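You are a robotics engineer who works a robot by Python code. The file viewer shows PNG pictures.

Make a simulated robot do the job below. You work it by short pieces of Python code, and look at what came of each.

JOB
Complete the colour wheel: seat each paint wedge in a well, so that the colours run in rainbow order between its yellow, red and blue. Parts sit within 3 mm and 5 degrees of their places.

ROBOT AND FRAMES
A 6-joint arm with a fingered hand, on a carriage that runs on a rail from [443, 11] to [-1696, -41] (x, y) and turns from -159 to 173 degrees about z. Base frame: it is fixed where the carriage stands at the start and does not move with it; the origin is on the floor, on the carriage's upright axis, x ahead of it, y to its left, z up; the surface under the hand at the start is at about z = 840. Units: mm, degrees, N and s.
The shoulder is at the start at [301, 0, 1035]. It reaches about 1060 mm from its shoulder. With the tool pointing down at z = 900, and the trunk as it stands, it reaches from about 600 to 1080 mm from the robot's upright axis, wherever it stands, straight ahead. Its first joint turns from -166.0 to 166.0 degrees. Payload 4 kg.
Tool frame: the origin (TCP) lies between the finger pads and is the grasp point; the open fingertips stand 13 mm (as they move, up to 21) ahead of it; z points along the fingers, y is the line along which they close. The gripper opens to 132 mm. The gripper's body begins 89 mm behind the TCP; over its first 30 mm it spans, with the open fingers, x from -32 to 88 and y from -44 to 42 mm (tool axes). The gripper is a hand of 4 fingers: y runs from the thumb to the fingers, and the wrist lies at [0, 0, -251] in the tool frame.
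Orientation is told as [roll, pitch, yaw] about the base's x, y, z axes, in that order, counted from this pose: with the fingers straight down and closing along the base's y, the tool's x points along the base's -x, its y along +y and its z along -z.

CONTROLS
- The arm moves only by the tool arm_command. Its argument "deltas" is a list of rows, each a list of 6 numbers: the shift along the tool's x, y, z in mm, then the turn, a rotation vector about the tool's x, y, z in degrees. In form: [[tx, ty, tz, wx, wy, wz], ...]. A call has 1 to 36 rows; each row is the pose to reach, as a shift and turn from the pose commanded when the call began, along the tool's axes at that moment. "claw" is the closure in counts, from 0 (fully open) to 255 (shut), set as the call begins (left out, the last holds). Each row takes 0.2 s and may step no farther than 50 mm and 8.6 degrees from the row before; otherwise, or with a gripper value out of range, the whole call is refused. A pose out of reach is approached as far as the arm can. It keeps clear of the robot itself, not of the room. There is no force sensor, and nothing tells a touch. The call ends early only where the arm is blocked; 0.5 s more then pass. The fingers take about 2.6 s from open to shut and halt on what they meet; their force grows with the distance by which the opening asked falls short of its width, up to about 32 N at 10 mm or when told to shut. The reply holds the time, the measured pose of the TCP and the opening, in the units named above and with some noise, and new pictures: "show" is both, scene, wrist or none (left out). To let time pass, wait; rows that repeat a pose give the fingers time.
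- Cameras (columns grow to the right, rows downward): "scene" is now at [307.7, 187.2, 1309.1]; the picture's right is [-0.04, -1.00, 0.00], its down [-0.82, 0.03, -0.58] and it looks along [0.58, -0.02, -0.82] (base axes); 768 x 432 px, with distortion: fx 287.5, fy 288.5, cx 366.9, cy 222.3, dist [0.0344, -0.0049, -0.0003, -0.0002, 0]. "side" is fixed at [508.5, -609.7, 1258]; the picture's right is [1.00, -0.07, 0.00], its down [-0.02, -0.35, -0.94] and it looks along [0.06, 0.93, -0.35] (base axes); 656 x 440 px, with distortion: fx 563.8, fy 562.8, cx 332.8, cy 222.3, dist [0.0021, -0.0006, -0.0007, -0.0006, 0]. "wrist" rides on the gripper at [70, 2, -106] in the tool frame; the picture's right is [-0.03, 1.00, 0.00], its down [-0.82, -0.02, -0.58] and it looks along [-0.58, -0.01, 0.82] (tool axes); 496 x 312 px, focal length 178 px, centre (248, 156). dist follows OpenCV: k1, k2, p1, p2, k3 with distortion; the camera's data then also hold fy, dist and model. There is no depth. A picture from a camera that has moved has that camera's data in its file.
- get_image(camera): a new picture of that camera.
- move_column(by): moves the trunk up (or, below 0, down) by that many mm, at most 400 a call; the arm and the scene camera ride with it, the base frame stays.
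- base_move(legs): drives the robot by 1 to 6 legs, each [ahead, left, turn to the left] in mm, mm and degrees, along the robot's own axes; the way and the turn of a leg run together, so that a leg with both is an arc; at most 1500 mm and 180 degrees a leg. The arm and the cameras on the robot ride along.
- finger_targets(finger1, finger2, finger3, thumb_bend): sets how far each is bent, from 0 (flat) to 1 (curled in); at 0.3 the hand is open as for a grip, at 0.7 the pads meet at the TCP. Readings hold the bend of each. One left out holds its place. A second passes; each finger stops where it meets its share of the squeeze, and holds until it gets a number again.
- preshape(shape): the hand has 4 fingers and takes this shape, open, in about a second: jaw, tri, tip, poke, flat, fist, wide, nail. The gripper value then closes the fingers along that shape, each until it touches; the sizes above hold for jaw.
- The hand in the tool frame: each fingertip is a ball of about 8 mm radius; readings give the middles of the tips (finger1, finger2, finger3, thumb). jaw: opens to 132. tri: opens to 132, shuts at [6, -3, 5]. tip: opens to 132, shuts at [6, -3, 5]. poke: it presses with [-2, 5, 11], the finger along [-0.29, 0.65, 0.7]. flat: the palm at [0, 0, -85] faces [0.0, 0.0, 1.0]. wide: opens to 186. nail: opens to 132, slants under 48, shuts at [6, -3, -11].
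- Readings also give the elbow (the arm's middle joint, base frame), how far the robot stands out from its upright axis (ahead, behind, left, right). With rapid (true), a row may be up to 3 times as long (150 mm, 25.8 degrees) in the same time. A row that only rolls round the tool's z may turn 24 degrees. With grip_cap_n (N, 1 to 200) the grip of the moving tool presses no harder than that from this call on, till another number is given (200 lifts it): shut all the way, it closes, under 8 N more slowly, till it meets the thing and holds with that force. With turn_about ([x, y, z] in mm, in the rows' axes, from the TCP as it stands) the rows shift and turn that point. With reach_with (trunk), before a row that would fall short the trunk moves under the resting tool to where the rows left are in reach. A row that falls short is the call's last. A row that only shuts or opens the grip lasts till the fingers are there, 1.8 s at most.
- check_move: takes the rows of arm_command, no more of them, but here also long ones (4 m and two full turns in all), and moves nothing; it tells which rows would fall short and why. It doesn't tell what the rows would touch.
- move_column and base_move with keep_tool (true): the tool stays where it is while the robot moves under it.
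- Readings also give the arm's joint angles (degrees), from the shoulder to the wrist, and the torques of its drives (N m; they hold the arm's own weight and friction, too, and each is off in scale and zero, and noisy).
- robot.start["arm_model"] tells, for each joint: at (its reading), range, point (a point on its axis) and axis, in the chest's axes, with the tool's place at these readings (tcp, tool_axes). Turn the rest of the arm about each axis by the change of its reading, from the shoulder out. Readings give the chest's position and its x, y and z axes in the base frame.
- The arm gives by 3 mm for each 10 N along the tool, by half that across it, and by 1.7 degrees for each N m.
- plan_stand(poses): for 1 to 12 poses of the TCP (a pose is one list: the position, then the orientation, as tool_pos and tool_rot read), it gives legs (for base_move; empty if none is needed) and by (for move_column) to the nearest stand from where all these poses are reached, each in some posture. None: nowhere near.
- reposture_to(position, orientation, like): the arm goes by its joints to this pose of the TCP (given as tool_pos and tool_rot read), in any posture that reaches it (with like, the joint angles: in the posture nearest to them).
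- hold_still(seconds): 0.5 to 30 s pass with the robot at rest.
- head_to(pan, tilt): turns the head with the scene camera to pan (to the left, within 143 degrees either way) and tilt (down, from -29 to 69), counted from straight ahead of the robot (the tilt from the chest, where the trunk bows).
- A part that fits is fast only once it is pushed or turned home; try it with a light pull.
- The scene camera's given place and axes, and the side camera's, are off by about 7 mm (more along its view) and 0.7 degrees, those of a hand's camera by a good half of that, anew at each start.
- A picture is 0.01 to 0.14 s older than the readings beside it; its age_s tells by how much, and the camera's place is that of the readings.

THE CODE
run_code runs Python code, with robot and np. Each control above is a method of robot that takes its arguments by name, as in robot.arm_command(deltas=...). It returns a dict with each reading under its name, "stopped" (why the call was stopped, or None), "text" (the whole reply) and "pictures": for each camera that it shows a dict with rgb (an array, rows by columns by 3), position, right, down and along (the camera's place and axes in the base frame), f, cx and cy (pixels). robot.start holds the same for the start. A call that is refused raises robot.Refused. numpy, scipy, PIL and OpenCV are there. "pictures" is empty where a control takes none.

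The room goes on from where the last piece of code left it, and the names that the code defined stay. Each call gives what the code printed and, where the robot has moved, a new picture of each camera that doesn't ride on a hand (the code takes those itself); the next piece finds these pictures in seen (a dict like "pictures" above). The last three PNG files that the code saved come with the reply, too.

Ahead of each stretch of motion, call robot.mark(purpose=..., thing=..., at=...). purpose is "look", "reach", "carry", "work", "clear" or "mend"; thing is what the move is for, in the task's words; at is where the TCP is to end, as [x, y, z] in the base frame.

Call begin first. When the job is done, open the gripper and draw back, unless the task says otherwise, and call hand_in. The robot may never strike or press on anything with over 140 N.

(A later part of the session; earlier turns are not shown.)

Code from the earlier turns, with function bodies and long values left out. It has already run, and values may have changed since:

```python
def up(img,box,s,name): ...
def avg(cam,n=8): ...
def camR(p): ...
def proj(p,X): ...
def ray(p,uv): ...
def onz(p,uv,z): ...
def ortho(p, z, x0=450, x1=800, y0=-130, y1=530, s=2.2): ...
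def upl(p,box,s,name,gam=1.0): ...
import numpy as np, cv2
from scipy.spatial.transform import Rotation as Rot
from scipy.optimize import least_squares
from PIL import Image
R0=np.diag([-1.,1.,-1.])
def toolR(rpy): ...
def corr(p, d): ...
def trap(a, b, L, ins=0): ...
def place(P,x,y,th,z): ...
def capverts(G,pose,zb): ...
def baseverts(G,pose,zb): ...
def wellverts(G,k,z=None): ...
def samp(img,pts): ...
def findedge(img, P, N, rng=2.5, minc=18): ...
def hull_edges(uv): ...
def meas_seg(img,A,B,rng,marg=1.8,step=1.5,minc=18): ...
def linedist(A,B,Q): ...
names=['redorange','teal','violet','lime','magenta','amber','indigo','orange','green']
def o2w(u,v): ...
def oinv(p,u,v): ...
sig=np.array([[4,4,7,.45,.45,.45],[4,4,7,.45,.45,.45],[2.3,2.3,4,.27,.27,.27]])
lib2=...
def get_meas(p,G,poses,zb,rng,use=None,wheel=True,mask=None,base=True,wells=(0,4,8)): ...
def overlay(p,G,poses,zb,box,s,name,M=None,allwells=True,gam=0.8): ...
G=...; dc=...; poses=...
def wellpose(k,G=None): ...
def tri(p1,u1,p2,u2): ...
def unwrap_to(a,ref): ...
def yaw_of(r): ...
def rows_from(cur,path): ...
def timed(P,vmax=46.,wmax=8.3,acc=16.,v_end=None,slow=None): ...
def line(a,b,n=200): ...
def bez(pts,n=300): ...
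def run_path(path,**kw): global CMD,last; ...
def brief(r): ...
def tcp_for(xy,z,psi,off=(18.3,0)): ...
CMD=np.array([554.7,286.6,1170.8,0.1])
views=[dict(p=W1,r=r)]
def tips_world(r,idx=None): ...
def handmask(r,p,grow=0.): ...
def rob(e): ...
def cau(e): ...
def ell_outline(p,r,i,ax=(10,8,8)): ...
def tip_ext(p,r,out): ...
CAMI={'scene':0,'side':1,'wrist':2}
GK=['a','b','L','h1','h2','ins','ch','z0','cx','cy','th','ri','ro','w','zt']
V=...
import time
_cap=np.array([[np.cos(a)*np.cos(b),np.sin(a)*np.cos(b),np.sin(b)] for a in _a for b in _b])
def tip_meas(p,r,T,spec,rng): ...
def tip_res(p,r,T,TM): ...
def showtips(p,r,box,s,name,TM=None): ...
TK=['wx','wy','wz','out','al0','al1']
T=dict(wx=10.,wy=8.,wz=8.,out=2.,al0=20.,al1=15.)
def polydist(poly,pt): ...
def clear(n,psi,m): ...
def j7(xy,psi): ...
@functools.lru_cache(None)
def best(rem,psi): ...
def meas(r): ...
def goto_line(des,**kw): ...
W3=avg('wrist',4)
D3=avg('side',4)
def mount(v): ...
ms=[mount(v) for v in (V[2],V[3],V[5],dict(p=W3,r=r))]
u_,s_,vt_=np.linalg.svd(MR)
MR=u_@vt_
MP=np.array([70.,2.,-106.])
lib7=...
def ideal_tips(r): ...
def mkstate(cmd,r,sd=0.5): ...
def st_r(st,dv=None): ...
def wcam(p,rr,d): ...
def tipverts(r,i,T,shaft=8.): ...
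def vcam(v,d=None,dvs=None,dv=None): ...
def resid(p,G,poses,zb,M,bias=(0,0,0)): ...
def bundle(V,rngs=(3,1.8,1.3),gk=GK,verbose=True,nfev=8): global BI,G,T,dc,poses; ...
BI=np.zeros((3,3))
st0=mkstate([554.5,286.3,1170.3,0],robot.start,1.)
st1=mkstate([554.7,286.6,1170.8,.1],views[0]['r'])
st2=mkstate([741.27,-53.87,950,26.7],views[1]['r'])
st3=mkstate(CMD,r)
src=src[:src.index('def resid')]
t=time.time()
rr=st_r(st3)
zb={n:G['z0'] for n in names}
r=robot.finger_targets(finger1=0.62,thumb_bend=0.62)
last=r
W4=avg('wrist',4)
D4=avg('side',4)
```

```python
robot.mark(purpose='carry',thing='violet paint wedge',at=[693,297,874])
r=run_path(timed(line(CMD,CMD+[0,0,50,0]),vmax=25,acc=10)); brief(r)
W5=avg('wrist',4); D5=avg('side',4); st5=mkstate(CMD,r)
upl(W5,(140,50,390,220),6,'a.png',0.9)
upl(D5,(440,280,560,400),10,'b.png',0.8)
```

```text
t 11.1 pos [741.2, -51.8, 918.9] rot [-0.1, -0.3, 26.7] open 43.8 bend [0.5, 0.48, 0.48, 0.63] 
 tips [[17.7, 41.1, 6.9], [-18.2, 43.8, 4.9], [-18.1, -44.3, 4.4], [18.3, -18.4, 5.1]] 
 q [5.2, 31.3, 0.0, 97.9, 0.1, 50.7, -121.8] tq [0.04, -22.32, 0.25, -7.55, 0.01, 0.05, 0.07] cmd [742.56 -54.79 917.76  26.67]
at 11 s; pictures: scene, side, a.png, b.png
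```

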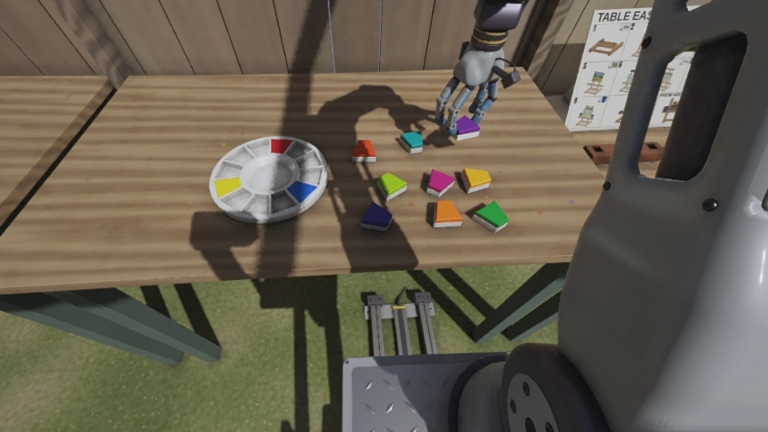

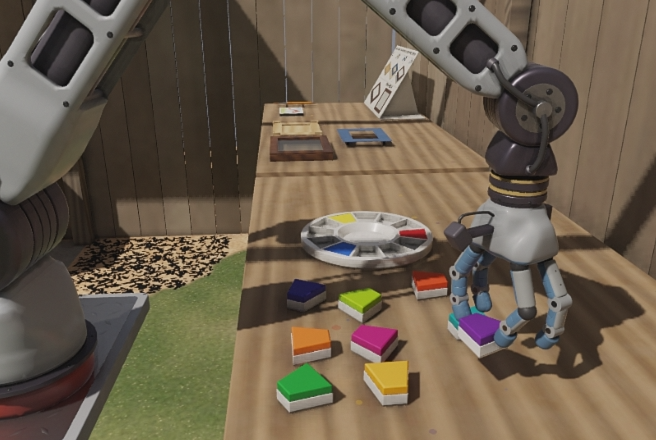

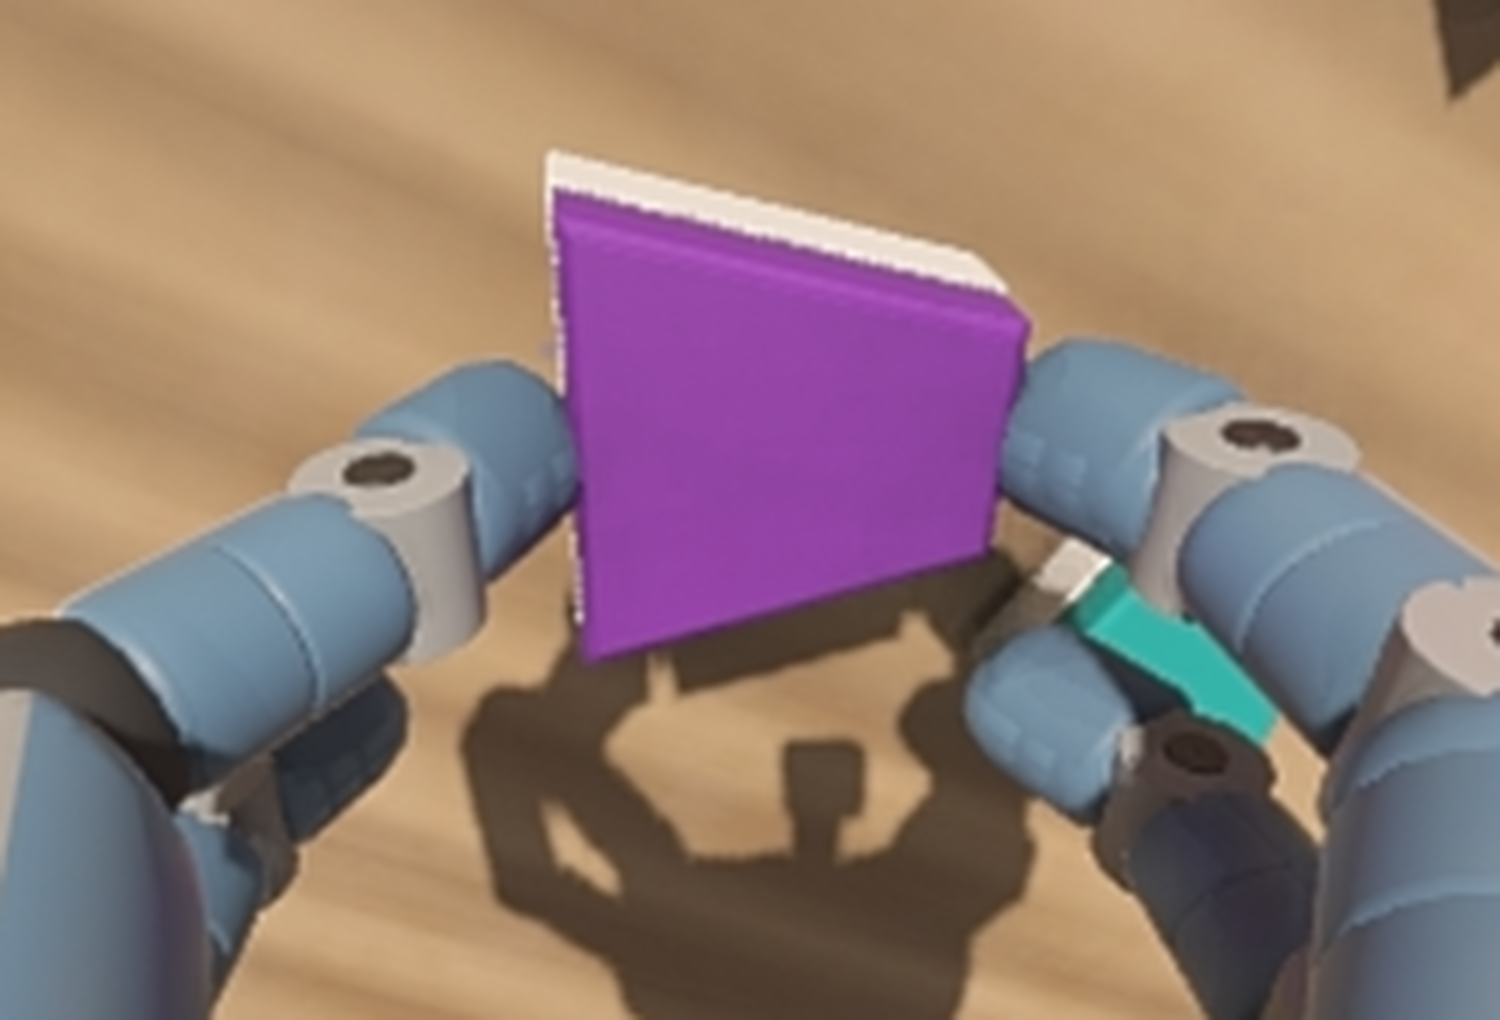

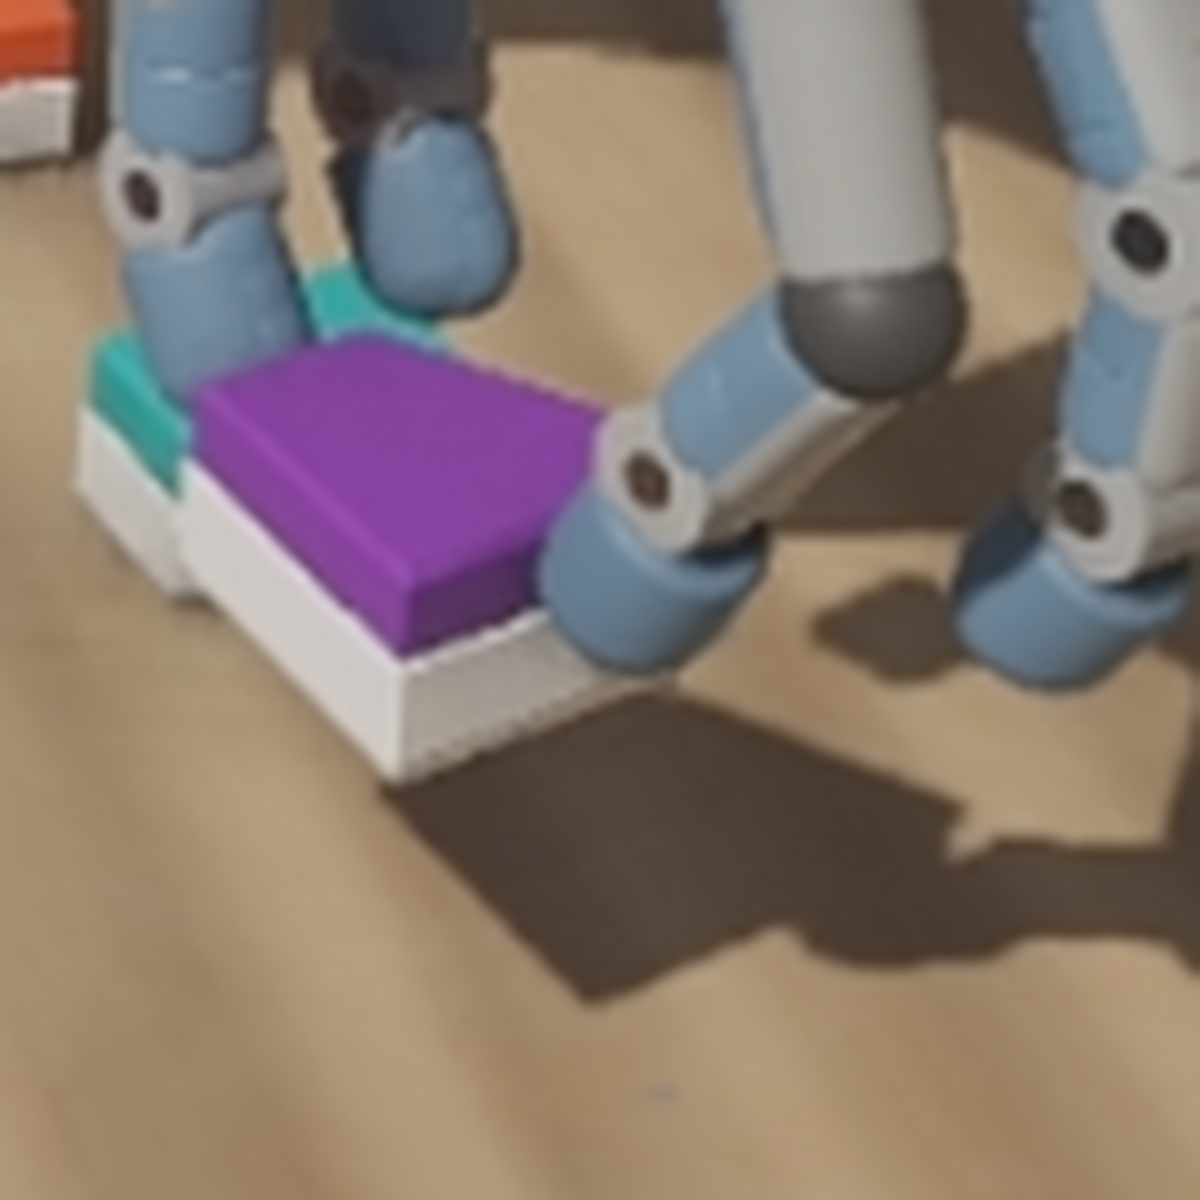

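```python
lib8=r'''
def wedge_local(): return capverts(G,(0,0,0),0.),baseverts(G,(0,0,0),0.)
def held_world(h,rr):
    """h: x,y,z of bottom centre in tool frame, yaw of wedge axis minus tool yaw (deg), tilts about tool x,y. returns R,t"""
    Rl=Rot.from_rotvec(np.radians([h[4],h[5],0])).as_matrix()@R0@Rot.from_euler('z',h[3],degrees=True).as_matrix()
    return rr['R']@Rl, rr['tool_pos']+rr['R']@np.array(h[:3])
def tipmask(p,rr,grow=1.5,full=False):
    H,W=p['rgb'].shape[:2]; m=np.zeros((H,W),np.uint8)
    for i in range(4):
        cv2.fillConvexPoly(m,cv2.convexHull(proj(p,tipverts(rr,i,T,shaft=22.)).round().astype(np.int32)),1)
    if full: m|=handmask(rr,p,0.).astype(np.uint8)
    k=int(2*grow+1); return cv2.dilate(m,np.ones((k,k),np.uint8))>0
def body_meas(p,R,t,rng,mask,base=True):
    C,B=wedge_local(); uv=proj(p,C@R.T+t); ub=proj(p,B@R.T+t); img=p['f32']; M=[]; H,W=mask.shape
    keep=lambda Q: Q[~mask[np.clip(Q[:,1].round().astype(int),0,H-1),np.clip(Q[:,0].round().astype(int),0,W-1)]] if len(Q) else Q
    for i,j in hull_edges(uv):
        Q=keep(meas_seg(img,uv[i],uv[j],rng,step=1.2))
        if len(Q): M.append((0,i,j,Q))
    if base:
        for i,j in hull_edges(np.r_[ub,uv]):
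            if i<8 and j<8 and (i<4 or j<4):
                if i<4 and j<4 and abs(linedist(ub[i],ub[j],ub[i+4]))<3.5: continue
                Q=keep(meas_seg(img,ub[i],ub[j],min(rng,1.8),minc=25))
                if len(Q): M.append((1,i,j,Q))
    return M
def body_res(p,R,t,M,bias):
    C,B=wedge_local(); U=[proj(p,C@R.T+t),proj(p,B@R.T+t)]; out=[np.zeros(0)]
    for k,i,j,Q in M:
        uv=U[k]; sg=-np.sign(linedist(uv[i],uv[j],uv.mean(0))); out.append(sg*linedist(uv[i],uv[j],Q)-bias[k])
    return np.concatenate(out)
def draw_body(p,R,t,box,s,M=None,im=None,gam=0.85):
    x0,y0,x1,y1=box
    if im is None:
        im=cv2.resize(p['f32'][y0:y1,x0:x1],None,fx=s,fy=s,interpolation=cv2.INTER_CUBIC); im=np.ascontiguousarray((255*(np.clip(im,0,255)/255)**gam).astype(np.uint8))
    TT=lambda uv:(((uv-[x0,y0]+.5)*s-.5)*16).round().astype(np.int32)
    C,B=wedge_local()
    for X,c in ((C[8:],(255,255,255)),(C[:4],(0,0,0)),(B[:4],(0,255,255))): cv2.polylines(im,[TT(proj(p,X@R.T+t))],True,c,1,cv2.LINE_AA,4)
    for m in M or []:
        for q in TT(m[-1]): cv2.circle(im,tuple(int(v) for v in q),20,(255,255,0),-1,cv2.LINE_AA,4)
    return im
def fit_held(W,st,h0,others=(),zprior=(None,1.0),tsd=2.5,rngs=(6,3,1.8,1.3)):
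    h=np.array(h0,float); rr=st_r(st); pw=wcam(W,rr,dc[2]); mw=tipmask(pw,rr,2)
    oc=[(corr(p,dc[CAMI[c]]),c) for c,p in others]; mo=[tipmask(p,rr,1,True) for p,c in oc]; e=np.zeros(3*len(oc))
    z0=h[2] if zprior[0] is None else zprior[0]
    for rng in rngs:
        R,t=held_world(h,rr); Mw=body_meas(pw,R,t,rng,mw)
        Mo=[body_meas(p,R,t+e[3*i:3*i+3],min(rng,2.5),m) for i,((p,c),m) in enumerate(zip(oc,mo))] if rng<4 else [[] for _ in oc]
        def f(x):
            R,t=held_world(x[:6],rr); sc=0.3 if rng<2.5 else 1.
            return np.r_[cau(body_res(pw,R,t,Mw,BI[2])/sc)*.4,np.concatenate([np.zeros(0)]+[cau(body_res(p,R,t+x[6+3*i:9+3*i],Mo[i],BI[CAMI[c]])/sc)*.4 for i,(p,c) in enumerate(oc)]),(x[2]-z0)/zprior[1],x[4:6]/tsd,x[6:]/1.0]
        s=least_squares(f,np.r_[h,e]); h=s.x[:6]; e=s.x[6:]
    sd=np.sqrt(np.diag(np.linalg.pinv(s.jac.T@s.jac)))[:6]; R,t=held_world(h,rr)
    info=dict(sd=sd,res=np.median(np.abs(body_res(pw,R,t,Mw,BI[2]))),n=sum(len(m[-1]) for m in Mw),Mw=Mw,Mo=Mo,pw=pw,oc=oc,e=e,R=R,t=t)
    return h,info
'''
exec(lib8)
h,inf=fit_held(W5,st5,[18,11.3,24,-90,0,0]); print(h.round(2),inf['sd'].round(2),inf['res'],inf['n'])
h,inf=fit_held(W5,st5,[18,11.3,24,-90,0,0],others=[('side',D5)]); print(h.round(2),inf['sd'].round(2),inf['res'],inf['n'],inf['e'])
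Image.fromarray(draw_body(inf['pw'],inf['R'],inf['t'],(190,60,350,180),8,inf['Mw'])).save('a.png')
Image.fromarray(draw_body(inf['oc'][0][0],inf['R'],inf['t']+inf['e'],(440,290,530,370),10,inf['Mo'][0])).save('b.png')
```

```text
[ 1.801e+01  1.036e+01  2.489e+01 -9.012e+01  2.890e+00 -1.000e-02] [0.26 0.37 0.43 0.35 1.04 0.79] 0.07500731831631384 59
[ 1.802e+01  1.038e+01  2.484e+01 -9.009e+01  2.760e+00 -2.000e-02] [0.21 0.31 0.4  0.32 0.81 0.63] 0.08785074936673602 59 [ 0.44848998 -0.08634066  0.4700229 ]
at 11 s; pictures: a.png, b.png
```

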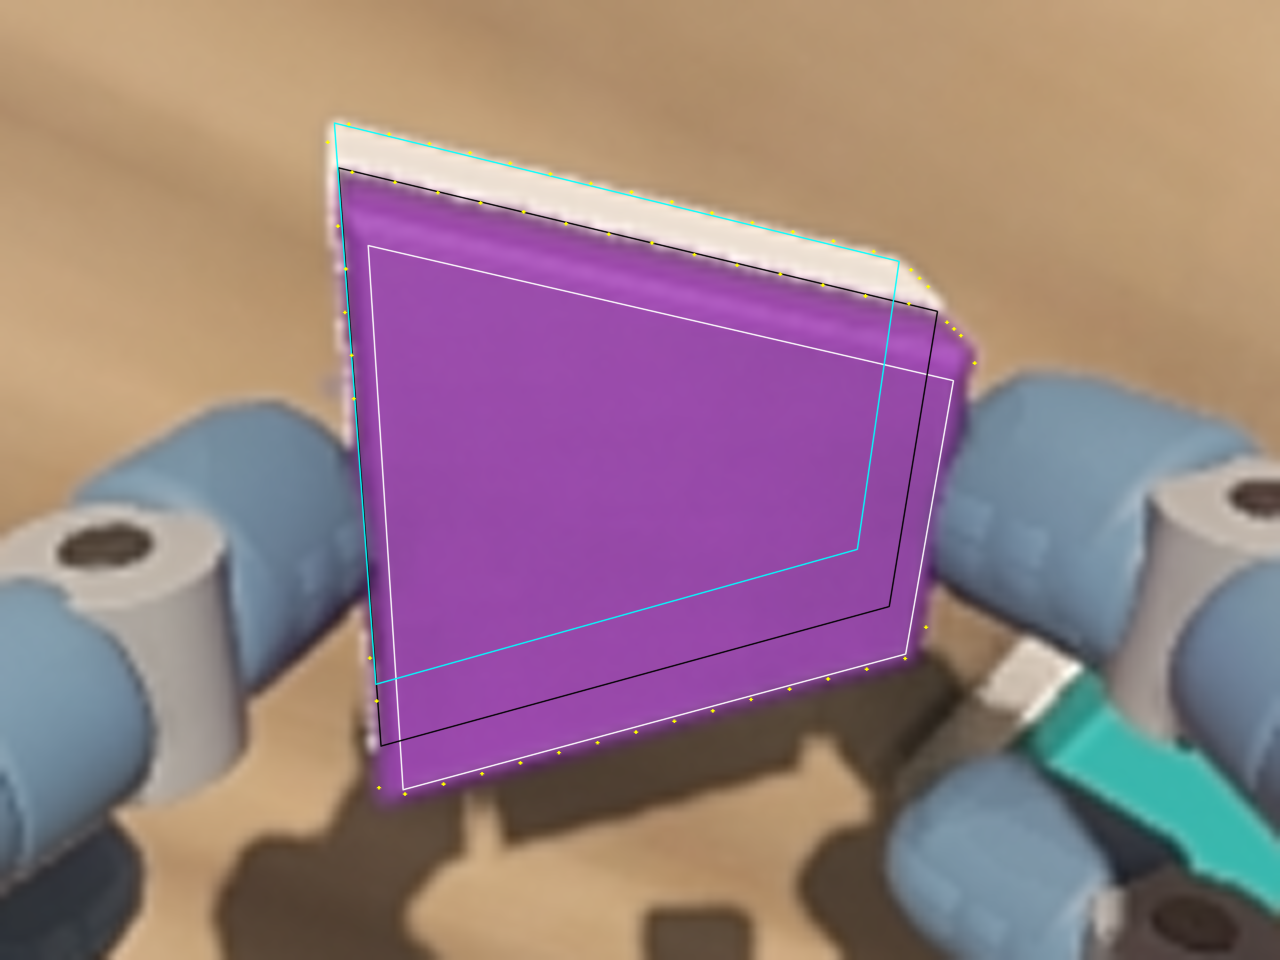

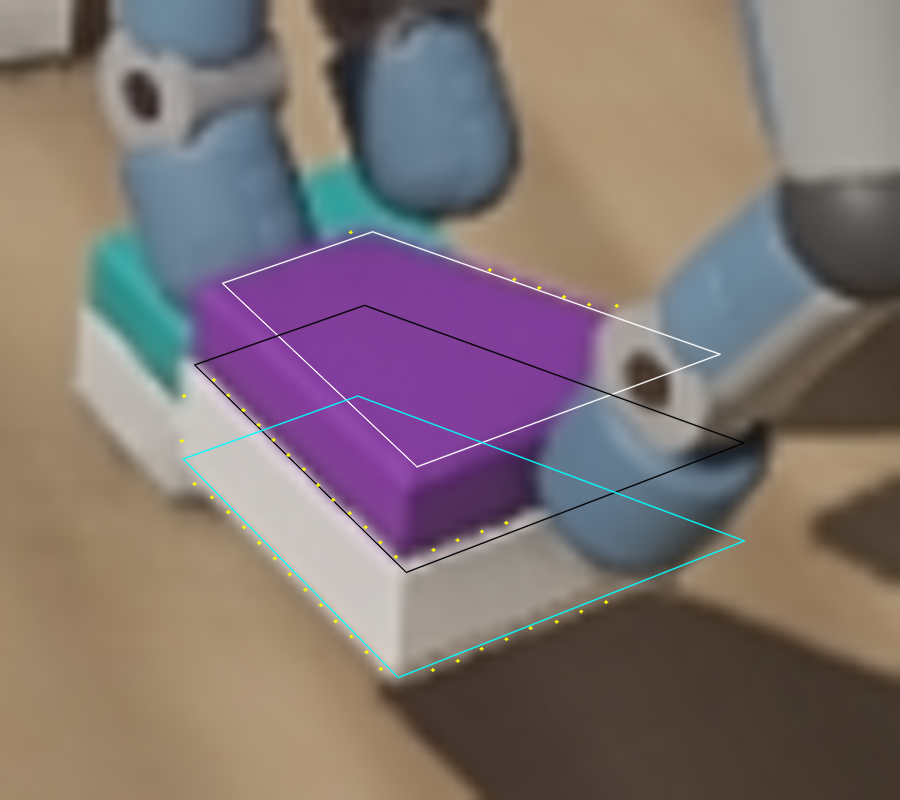

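```python
lib9=r'''
def poseR(q): 
    R=toolR([0,0,q[3]])
    return R@Rot.from_rotvec(np.radians([q[4],q[5],0])).as_matrix() if len(q)>4 else R
def rows_from(cur,path):
    R=poseR(cur); out=[]
    for q in path:
        d=R.T@(np.array(q[:3])-cur[:3]); w=np.degrees(Rot.from_matrix(R.T@poseR(q)).as_rotvec())
        out.append([*np.round(d,2).tolist(),*np.round(w,3).tolist()])
    return out
def timed(P,vmax=46.,wmax=8.3,acc=16.,slow=None):
    dp=np.linalg.norm(np.diff(P[:,:3],axis=0),axis=1); dw=np.linalg.norm(np.diff(P[:,3:],axis=0),axis=1)*vmax/wmax
    ds=np.maximum(np.maximum(dp,dw),1e-9); s=np.r_[0,np.cumsum(ds)]; L=s[-1]
    v=np.minimum(vmax,np.minimum(np.sqrt(2*acc*s+16),np.sqrt(2*acc*(L-s)+16)))
    if slow is not None: v=np.minimum(v,slow(P))
    t=np.r_[0,np.cumsum(ds/((v[1:]+v[:-1])/2))]; n=max(1,int(np.ceil(t[-1])))
    tt=np.arange(1,n+1)*t[-1]/n
    return np.array([np.interp(tt,t,P[:,k]) for k in range(P.shape[1])]).T
def st_r(st,dv=None):
    dv=st['dv'] if dv is None else dv
    return dict(tool_pos=st['cmd'][:3]+dv[:3],tool_rot=np.array([0,0,st['cmd'][3]]),R=Rot.from_rotvec(np.radians(dv[3:])).as_matrix()@poseR(st['cmd']),fingertips=st['tips'])
def run_path(path,**kw):
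    global CMD,last
    path=np.array(path); assert len(path)<=36
    last=robot.arm_command(deltas=rows_from(CMD,path),**kw)
    CMD=np.array(path[-1],float)
    if last['stopped']: print('STOPPED',last['text'])
    return last
def tool_for(h,wp,zb,psi_ref,level=True):
    """tool pose that puts the held wedge's bottom centre at wp[:2], zb with axis wp[2]"""
    psi=unwrap_to(wp[2]-h[3],psi_ref); q=np.r_[0,0,0,psi,-h[4]*level,-h[5]*level]
    q[:3]=np.r_[wp[:2],zb]-poseR(q)@np.array(h[:3]); return q
'''
exec(lib9); np.set_printoptions(suppress=True)
CMD=np.r_[CMD,0,0]
hv=np.array([18.,10.4,24.85,-90.1,2.5,0])
tg=tool_for(hv,wellpose(10),G['zt']+14,CMD[3]); print(tg)
a=CMD.copy(); a[:2]+=0.25*(tg[:2]-CMD[:2]); a[2]=925
b=tg.copy(); b[2]=935
path=timed(bez([CMD,a,b,b,tg]),vmax=42,acc=11); print(len(path),path[:,2].round(0))
robot.mark(purpose='carry',thing='violet paint wedge',at=[*tg[:2].round(1).tolist(),877])
r=run_path(path); brief(r)
W6=avg('wrist',4); D6=avg('side',4); S6=avg('scene',4); st6=mkstate(CMD,r)
overlay(wcam(W6,st_r(st6),dc[2]),G,{},zb,(100,0,496,250),4,'a.png')
upl(W6,(100,0,496,250),4,'b.png',1.3)
```

```text
[697.34903058 293.632074   900.57160988  23.79479544  -2.5
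  -0.        ]
12 [918. 920. 922. 924. 926. 927. 929. 929. 928. 924. 910. 901.]
t 14.0 pos [697.0, 294.5, 901.9] rot [2.5, 0.0, 24.0] open 43.7 bend [0.5, 0.48, 0.48, 0.64] 
 tips [[17.7, 41.1, 6.9], [-18.2, 43.8, 4.9], [-18.1, -44.3, 4.4], [18.3, -18.4, 5.1]] 
 q [-28.3, 36.1, 0.0, 92.0, 3.1, 51.7, -87.5] tq [0.57, -24.93, 0.17, -6.96, 0.14, -0.07, -0.01] cmd [697.35 293.63 900.57  23.79  -2.5    0.  ]
at 14 s; pictures: scene, side, a.png, b.png
```

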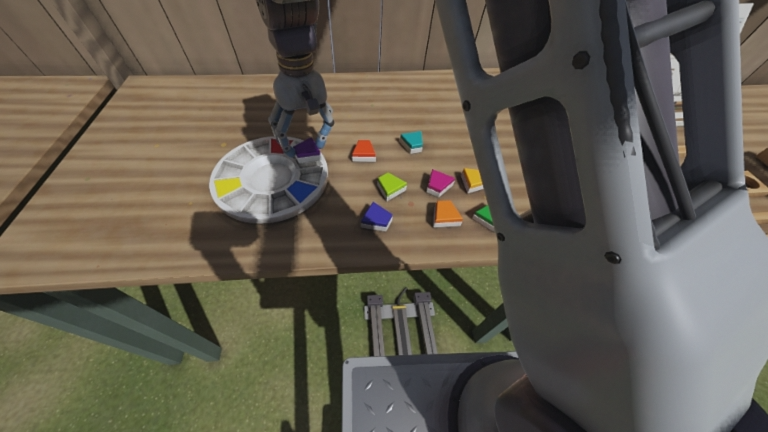

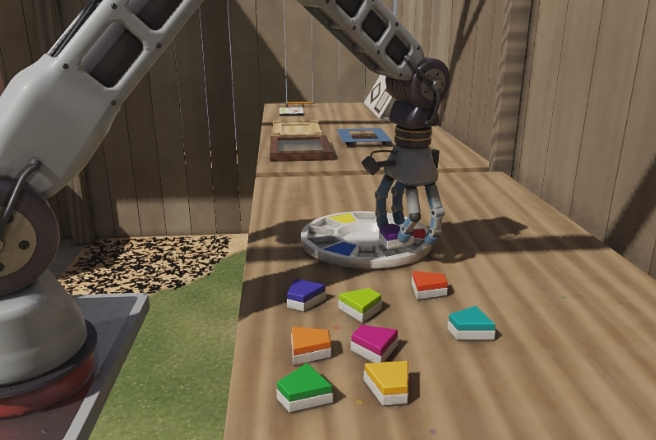

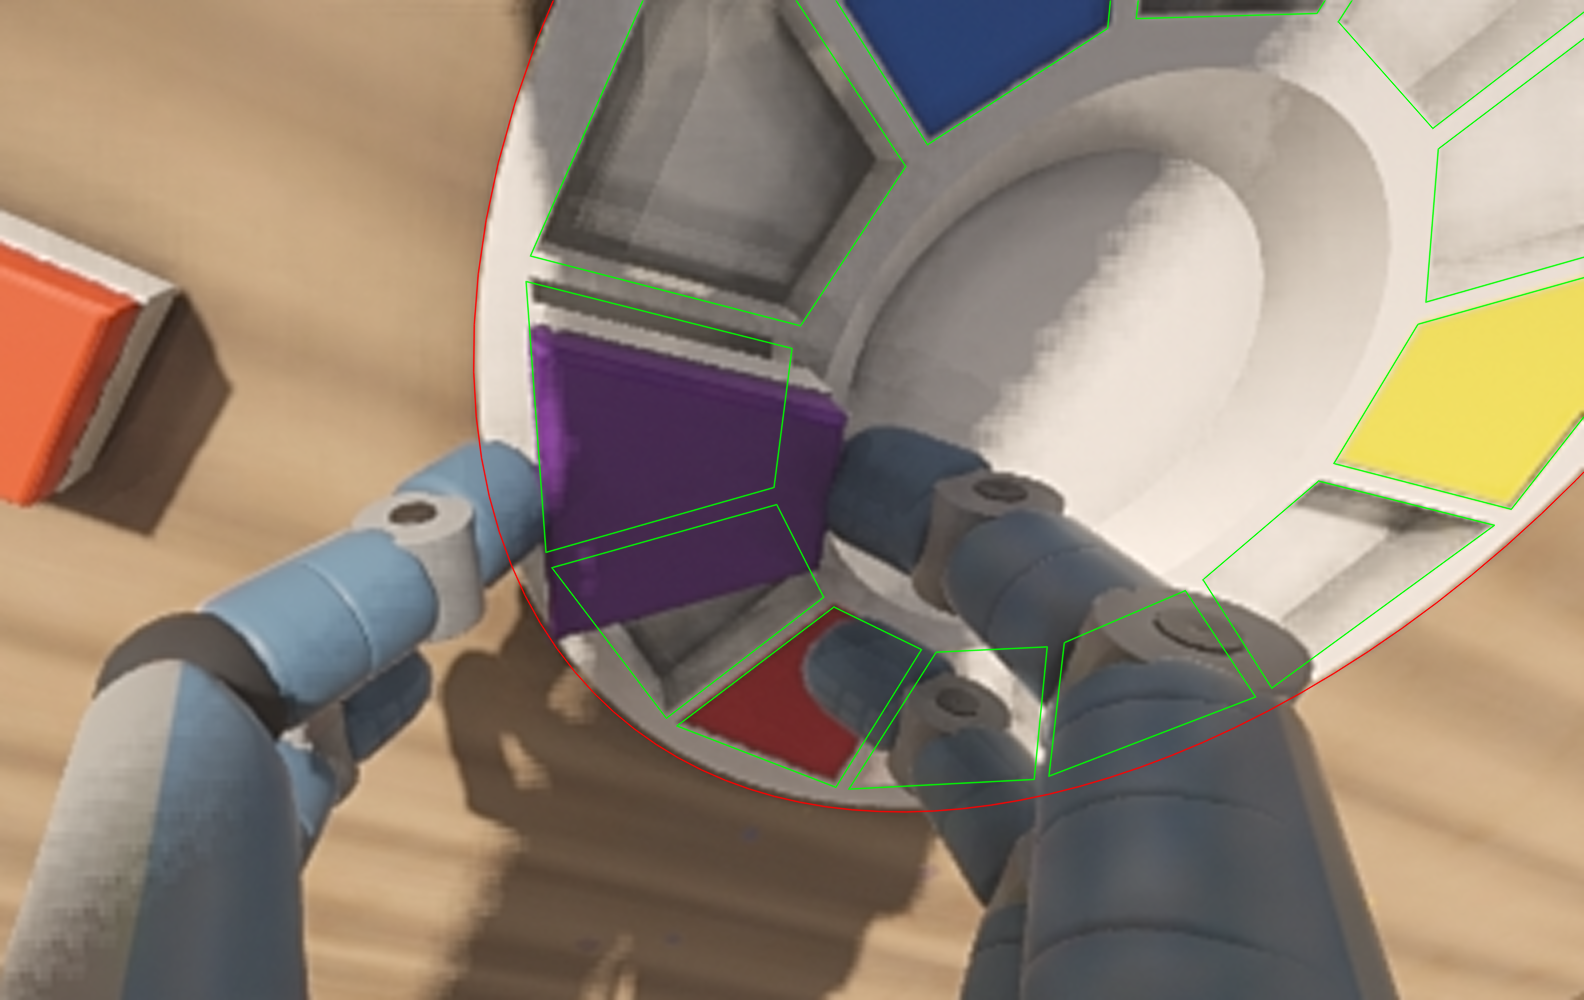

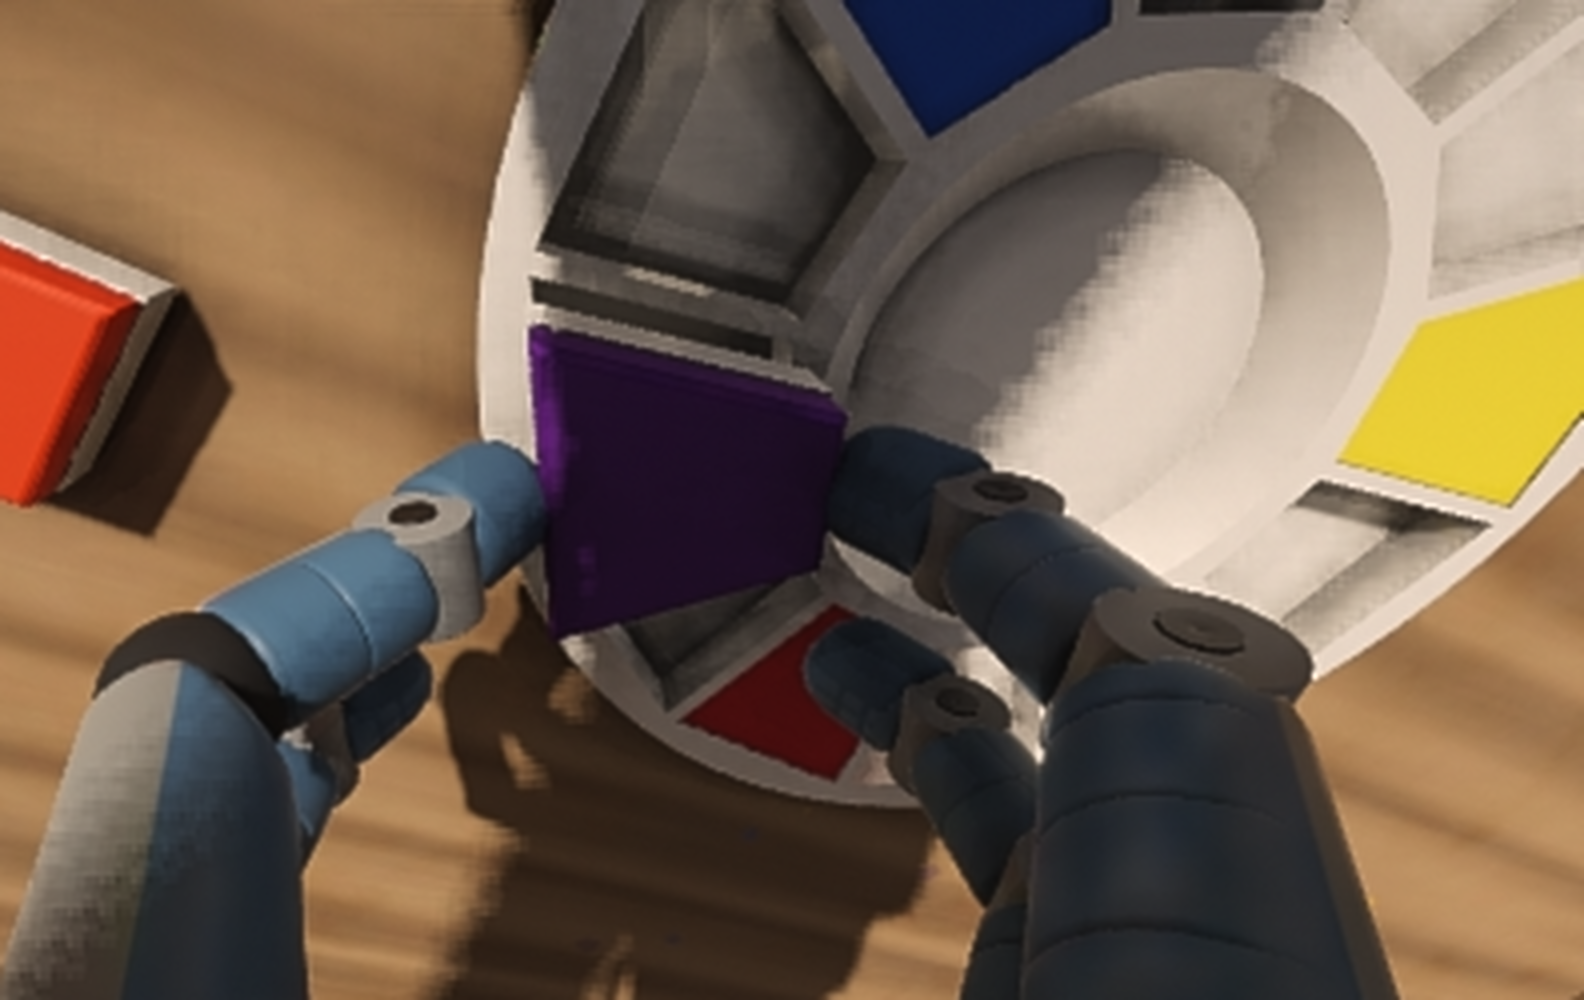

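```python
lib10=r'''
def circ(G,R,z,n=120):
    a=np.linspace(0,2*np.pi,n,endpoint=False); return place(np.c_[np.cos(a),np.sin(a)]*R,G['cx'],G['cy'],0,z)
def wv(G,k):
    g=dict(G)
    if k%4: g.update(ri=G['ri2'],ro=G['ro2'],w=G['w2'])
    return wellverts(g,k)
def wheel_meas(p,G,rng,mask,seated=()):
    img=p['f32']; H,W=mask.shape; M=[]
    def ok(Q): return (Q[:,0]>3)&(Q[:,0]<W-4)&(Q[:,1]>3)&(Q[:,1]<H-4)&~mask[np.clip(Q[:,1].round().astype(int),0,H-1),np.clip(Q[:,0].round().astype(int),0,W-1)]
    for k in range(12):
        if k in seated: continue
        X=wv(G,k)
        if ((X-p['position'])@p['along']).min()<20: continue
        uv=proj(p,X)
        for i in range(4):
            Q=meas_seg(img,uv[i],uv[(i+1)%4],rng,marg=2.5,minc=14)
            if len(Q): Q=Q[ok(Q)]
            if len(Q)>=3: M.append(('w',k,i,Q))
    for key in ('R','Rd'):
        X=circ(G,G[key],G['zt']); vis=(X-p['position'])@p['along']>20
        uv=proj(p,X); tn=np.roll(uv,-1,0)-np.roll(uv,1,0); N=np.c_[tn[:,1],-tn[:,0]]; N/=np.linalg.norm(N,axis=1,keepdims=True)
        idx=np.where(vis&ok(uv))[0]
        if key=='R': # only where the side wall is hidden
            rad=X[:,:2]-[G['cx'],G['cy']]; idx=idx[((p['position'][:2]-X[idx,:2])*rad[idx]).sum(1)/G['R']<-2]
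        if len(idx):
            off,g=findedge(img,uv[idx],N[idx],rng,14 if key=='R' else 12)
            M.append((key,idx[g],N[idx][g],(uv[idx]+off[:,None]*N[idx])[g]))
    return M
def wheel_res(p,G,M):
    out=[]; c={}
    for m in M:
        if m[0]=='w':
            _,k,i,Q=m
            if k not in c: c[k]=proj(p,wv(G,k))
            out.append(linedist(c[k][i],c[k][(i+1)%4],Q))
        else:
            key,idx,N,Q=m; out.append(((Q-proj(p,circ(G,G[key],G['zt'])[idx]))*N).sum(1))
    return np.concatenate(out)
def bodymask(p,R,t,shape,grow=3):
    C,B=wedge_local(); X=np.r_[C,B]@R.T+t; m=np.zeros(shape,np.uint8)
    if ((X-p['position'])@p['along']).min()>15:
        cv2.fillConvexPoly(m,cv2.convexHull(proj(p,X).round().astype(np.int32)),1)
    return cv2.dilate(m,np.ones((2*grow+1,)*2,np.uint8))>0
def seat_Rt(k):
    wp=wellpose(k); return Rot.from_euler('z',wp[2],degrees=True).as_matrix(),np.r_[wp[:2],G['zt']-G.get('dep',12.)]
def fit_wheel(W,st,mask,seated=(),free=(),rngs=(3,2,1.4,1.2)):
    g=dict(G); dv=np.zeros(6)
    p=wcam(W,st_r(st,dv),dc[2]); mask=mask.copy()
    for k in seated: mask|=bodymask(p,*seat_Rt(k),mask.shape,2)
    for rng in rngs:
        M=wheel_meas(wcam(W,st_r(st,dv),dc[2]),g,rng,mask,seated)
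        def f(x):
            gg=dict(g); gg.update(zip(free,x[6:])); sc=0.3 if rng<2.5 else 0.8
            return np.r_[cau(wheel_res(wcam(W,st_r(st,x[:6]),dc[2]),gg,M)/sc)*.4,x[:6]/[2,2,1.5,.2,.2,.4],[(gg[k]-G[k])/3 for k in free]]
        s=least_squares(f,np.r_[dv,[g[k] for k in free]]); dv=s.x[:6]; g.update(zip(free,s.x[6:]))
    p=wcam(W,st_r(st,dv),dc[2]); e=wheel_res(p,g,M)
    return dv,g,dict(M=M,p=p,res=np.median(np.abs(e)),n=len(e),sd=np.sqrt(np.diag(np.linalg.pinv(s.jac.T@s.jac))))
def draw_wheel(p,g,box,s,M=None,im=None,gam=0.9):
    x0,y0,x1,y1=box
    if im is None:
        im=cv2.resize(p['f32'][y0:y1,x0:x1],None,fx=s,fy=s,interpolation=cv2.INTER_CUBIC); im=np.ascontiguousarray((255*(np.clip(im,0,255)/255)**gam).astype(np.uint8))
    TT=lambda uv:(((uv-[x0,y0]+.5)*s-.5)*16).round().astype(np.int32)
    for X in [wv(g,k) for k in range(12)]+[circ(g,g['R'],g['zt']),circ(g,g['Rd'],g['zt'])]:
        if ((X-p['position'])@p['along']).min()>10: cv2.polylines(im,[TT(proj(p,X))],True,(0,255,0),1,cv2.LINE_AA,4)
    for m in M or []:
        for q in TT(m[-1]): cv2.circle(im,tuple(int(v) for v in q),20,(255,0,0),-1,cv2.LINE_AA,4)
    return im
'''
exec(lib10)
G.update(ri2=G['ri'],ro2=G['ro'],w2=G['w'],Rd=56.,R=124.)
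h,inf=fit_held(W6,st6,hv,rngs=(3,1.8,1.3)); print(h.round(2),inf['sd'].round(2),inf['res'],inf['n'])
rr=st_r(st6); mk=tipmask(inf['pw'],rr,2,True)|bodymask(inf['pw'],inf['R'],inf['t'],(312,496))
fr=('ri','ro','w','ri2','ro2','w2','R','Rd')
dv,g,wi=fit_wheel(W6,st6,mk,free=fr); print(dv.round(2),{k:round(g[k],2) for k in fr},wi['res'],wi['n'],wi['sd'].round(2))
Image.fromarray(draw_wheel(wi['p'],g,(200,0,496,220),5,wi['M'])).save('a.png')
Image.fromarray(draw_body(inf['pw'],inf['R'],inf['t'],(190,40,350,180),8,inf['Mw'])).save('b.png')
upl(W6,(215,0,345,110),11,'c.png',0.8)
```

```text
[ 17.65  10.73  24.41 -89.85   1.98  -3.05] [0.53 0.53 0.52 0.5  1.42 1.63] 0.19412477390296273 41
[ 0.65  0.37  0.62 -0.15 -0.17  0.2 ] {'ri': np.float64(62.06), 'ro': np.float64(111.57), 'w': np.float64(2.17), 'ri2': np.float64(61.91), 'ro2': np.float64(111.56), 'w2': np.float64(2.04), 'R': np.float64(123.27), 'Rd': np.float64(54.99)} 0.12440833686910935 277 [0.14 0.88 1.06 0.1  0.1  0.05 0.49 0.88 0.12 0.47 0.85 0.09 0.93 0.42]
at 14 s; pictures: a.png, b.png, c.png
```

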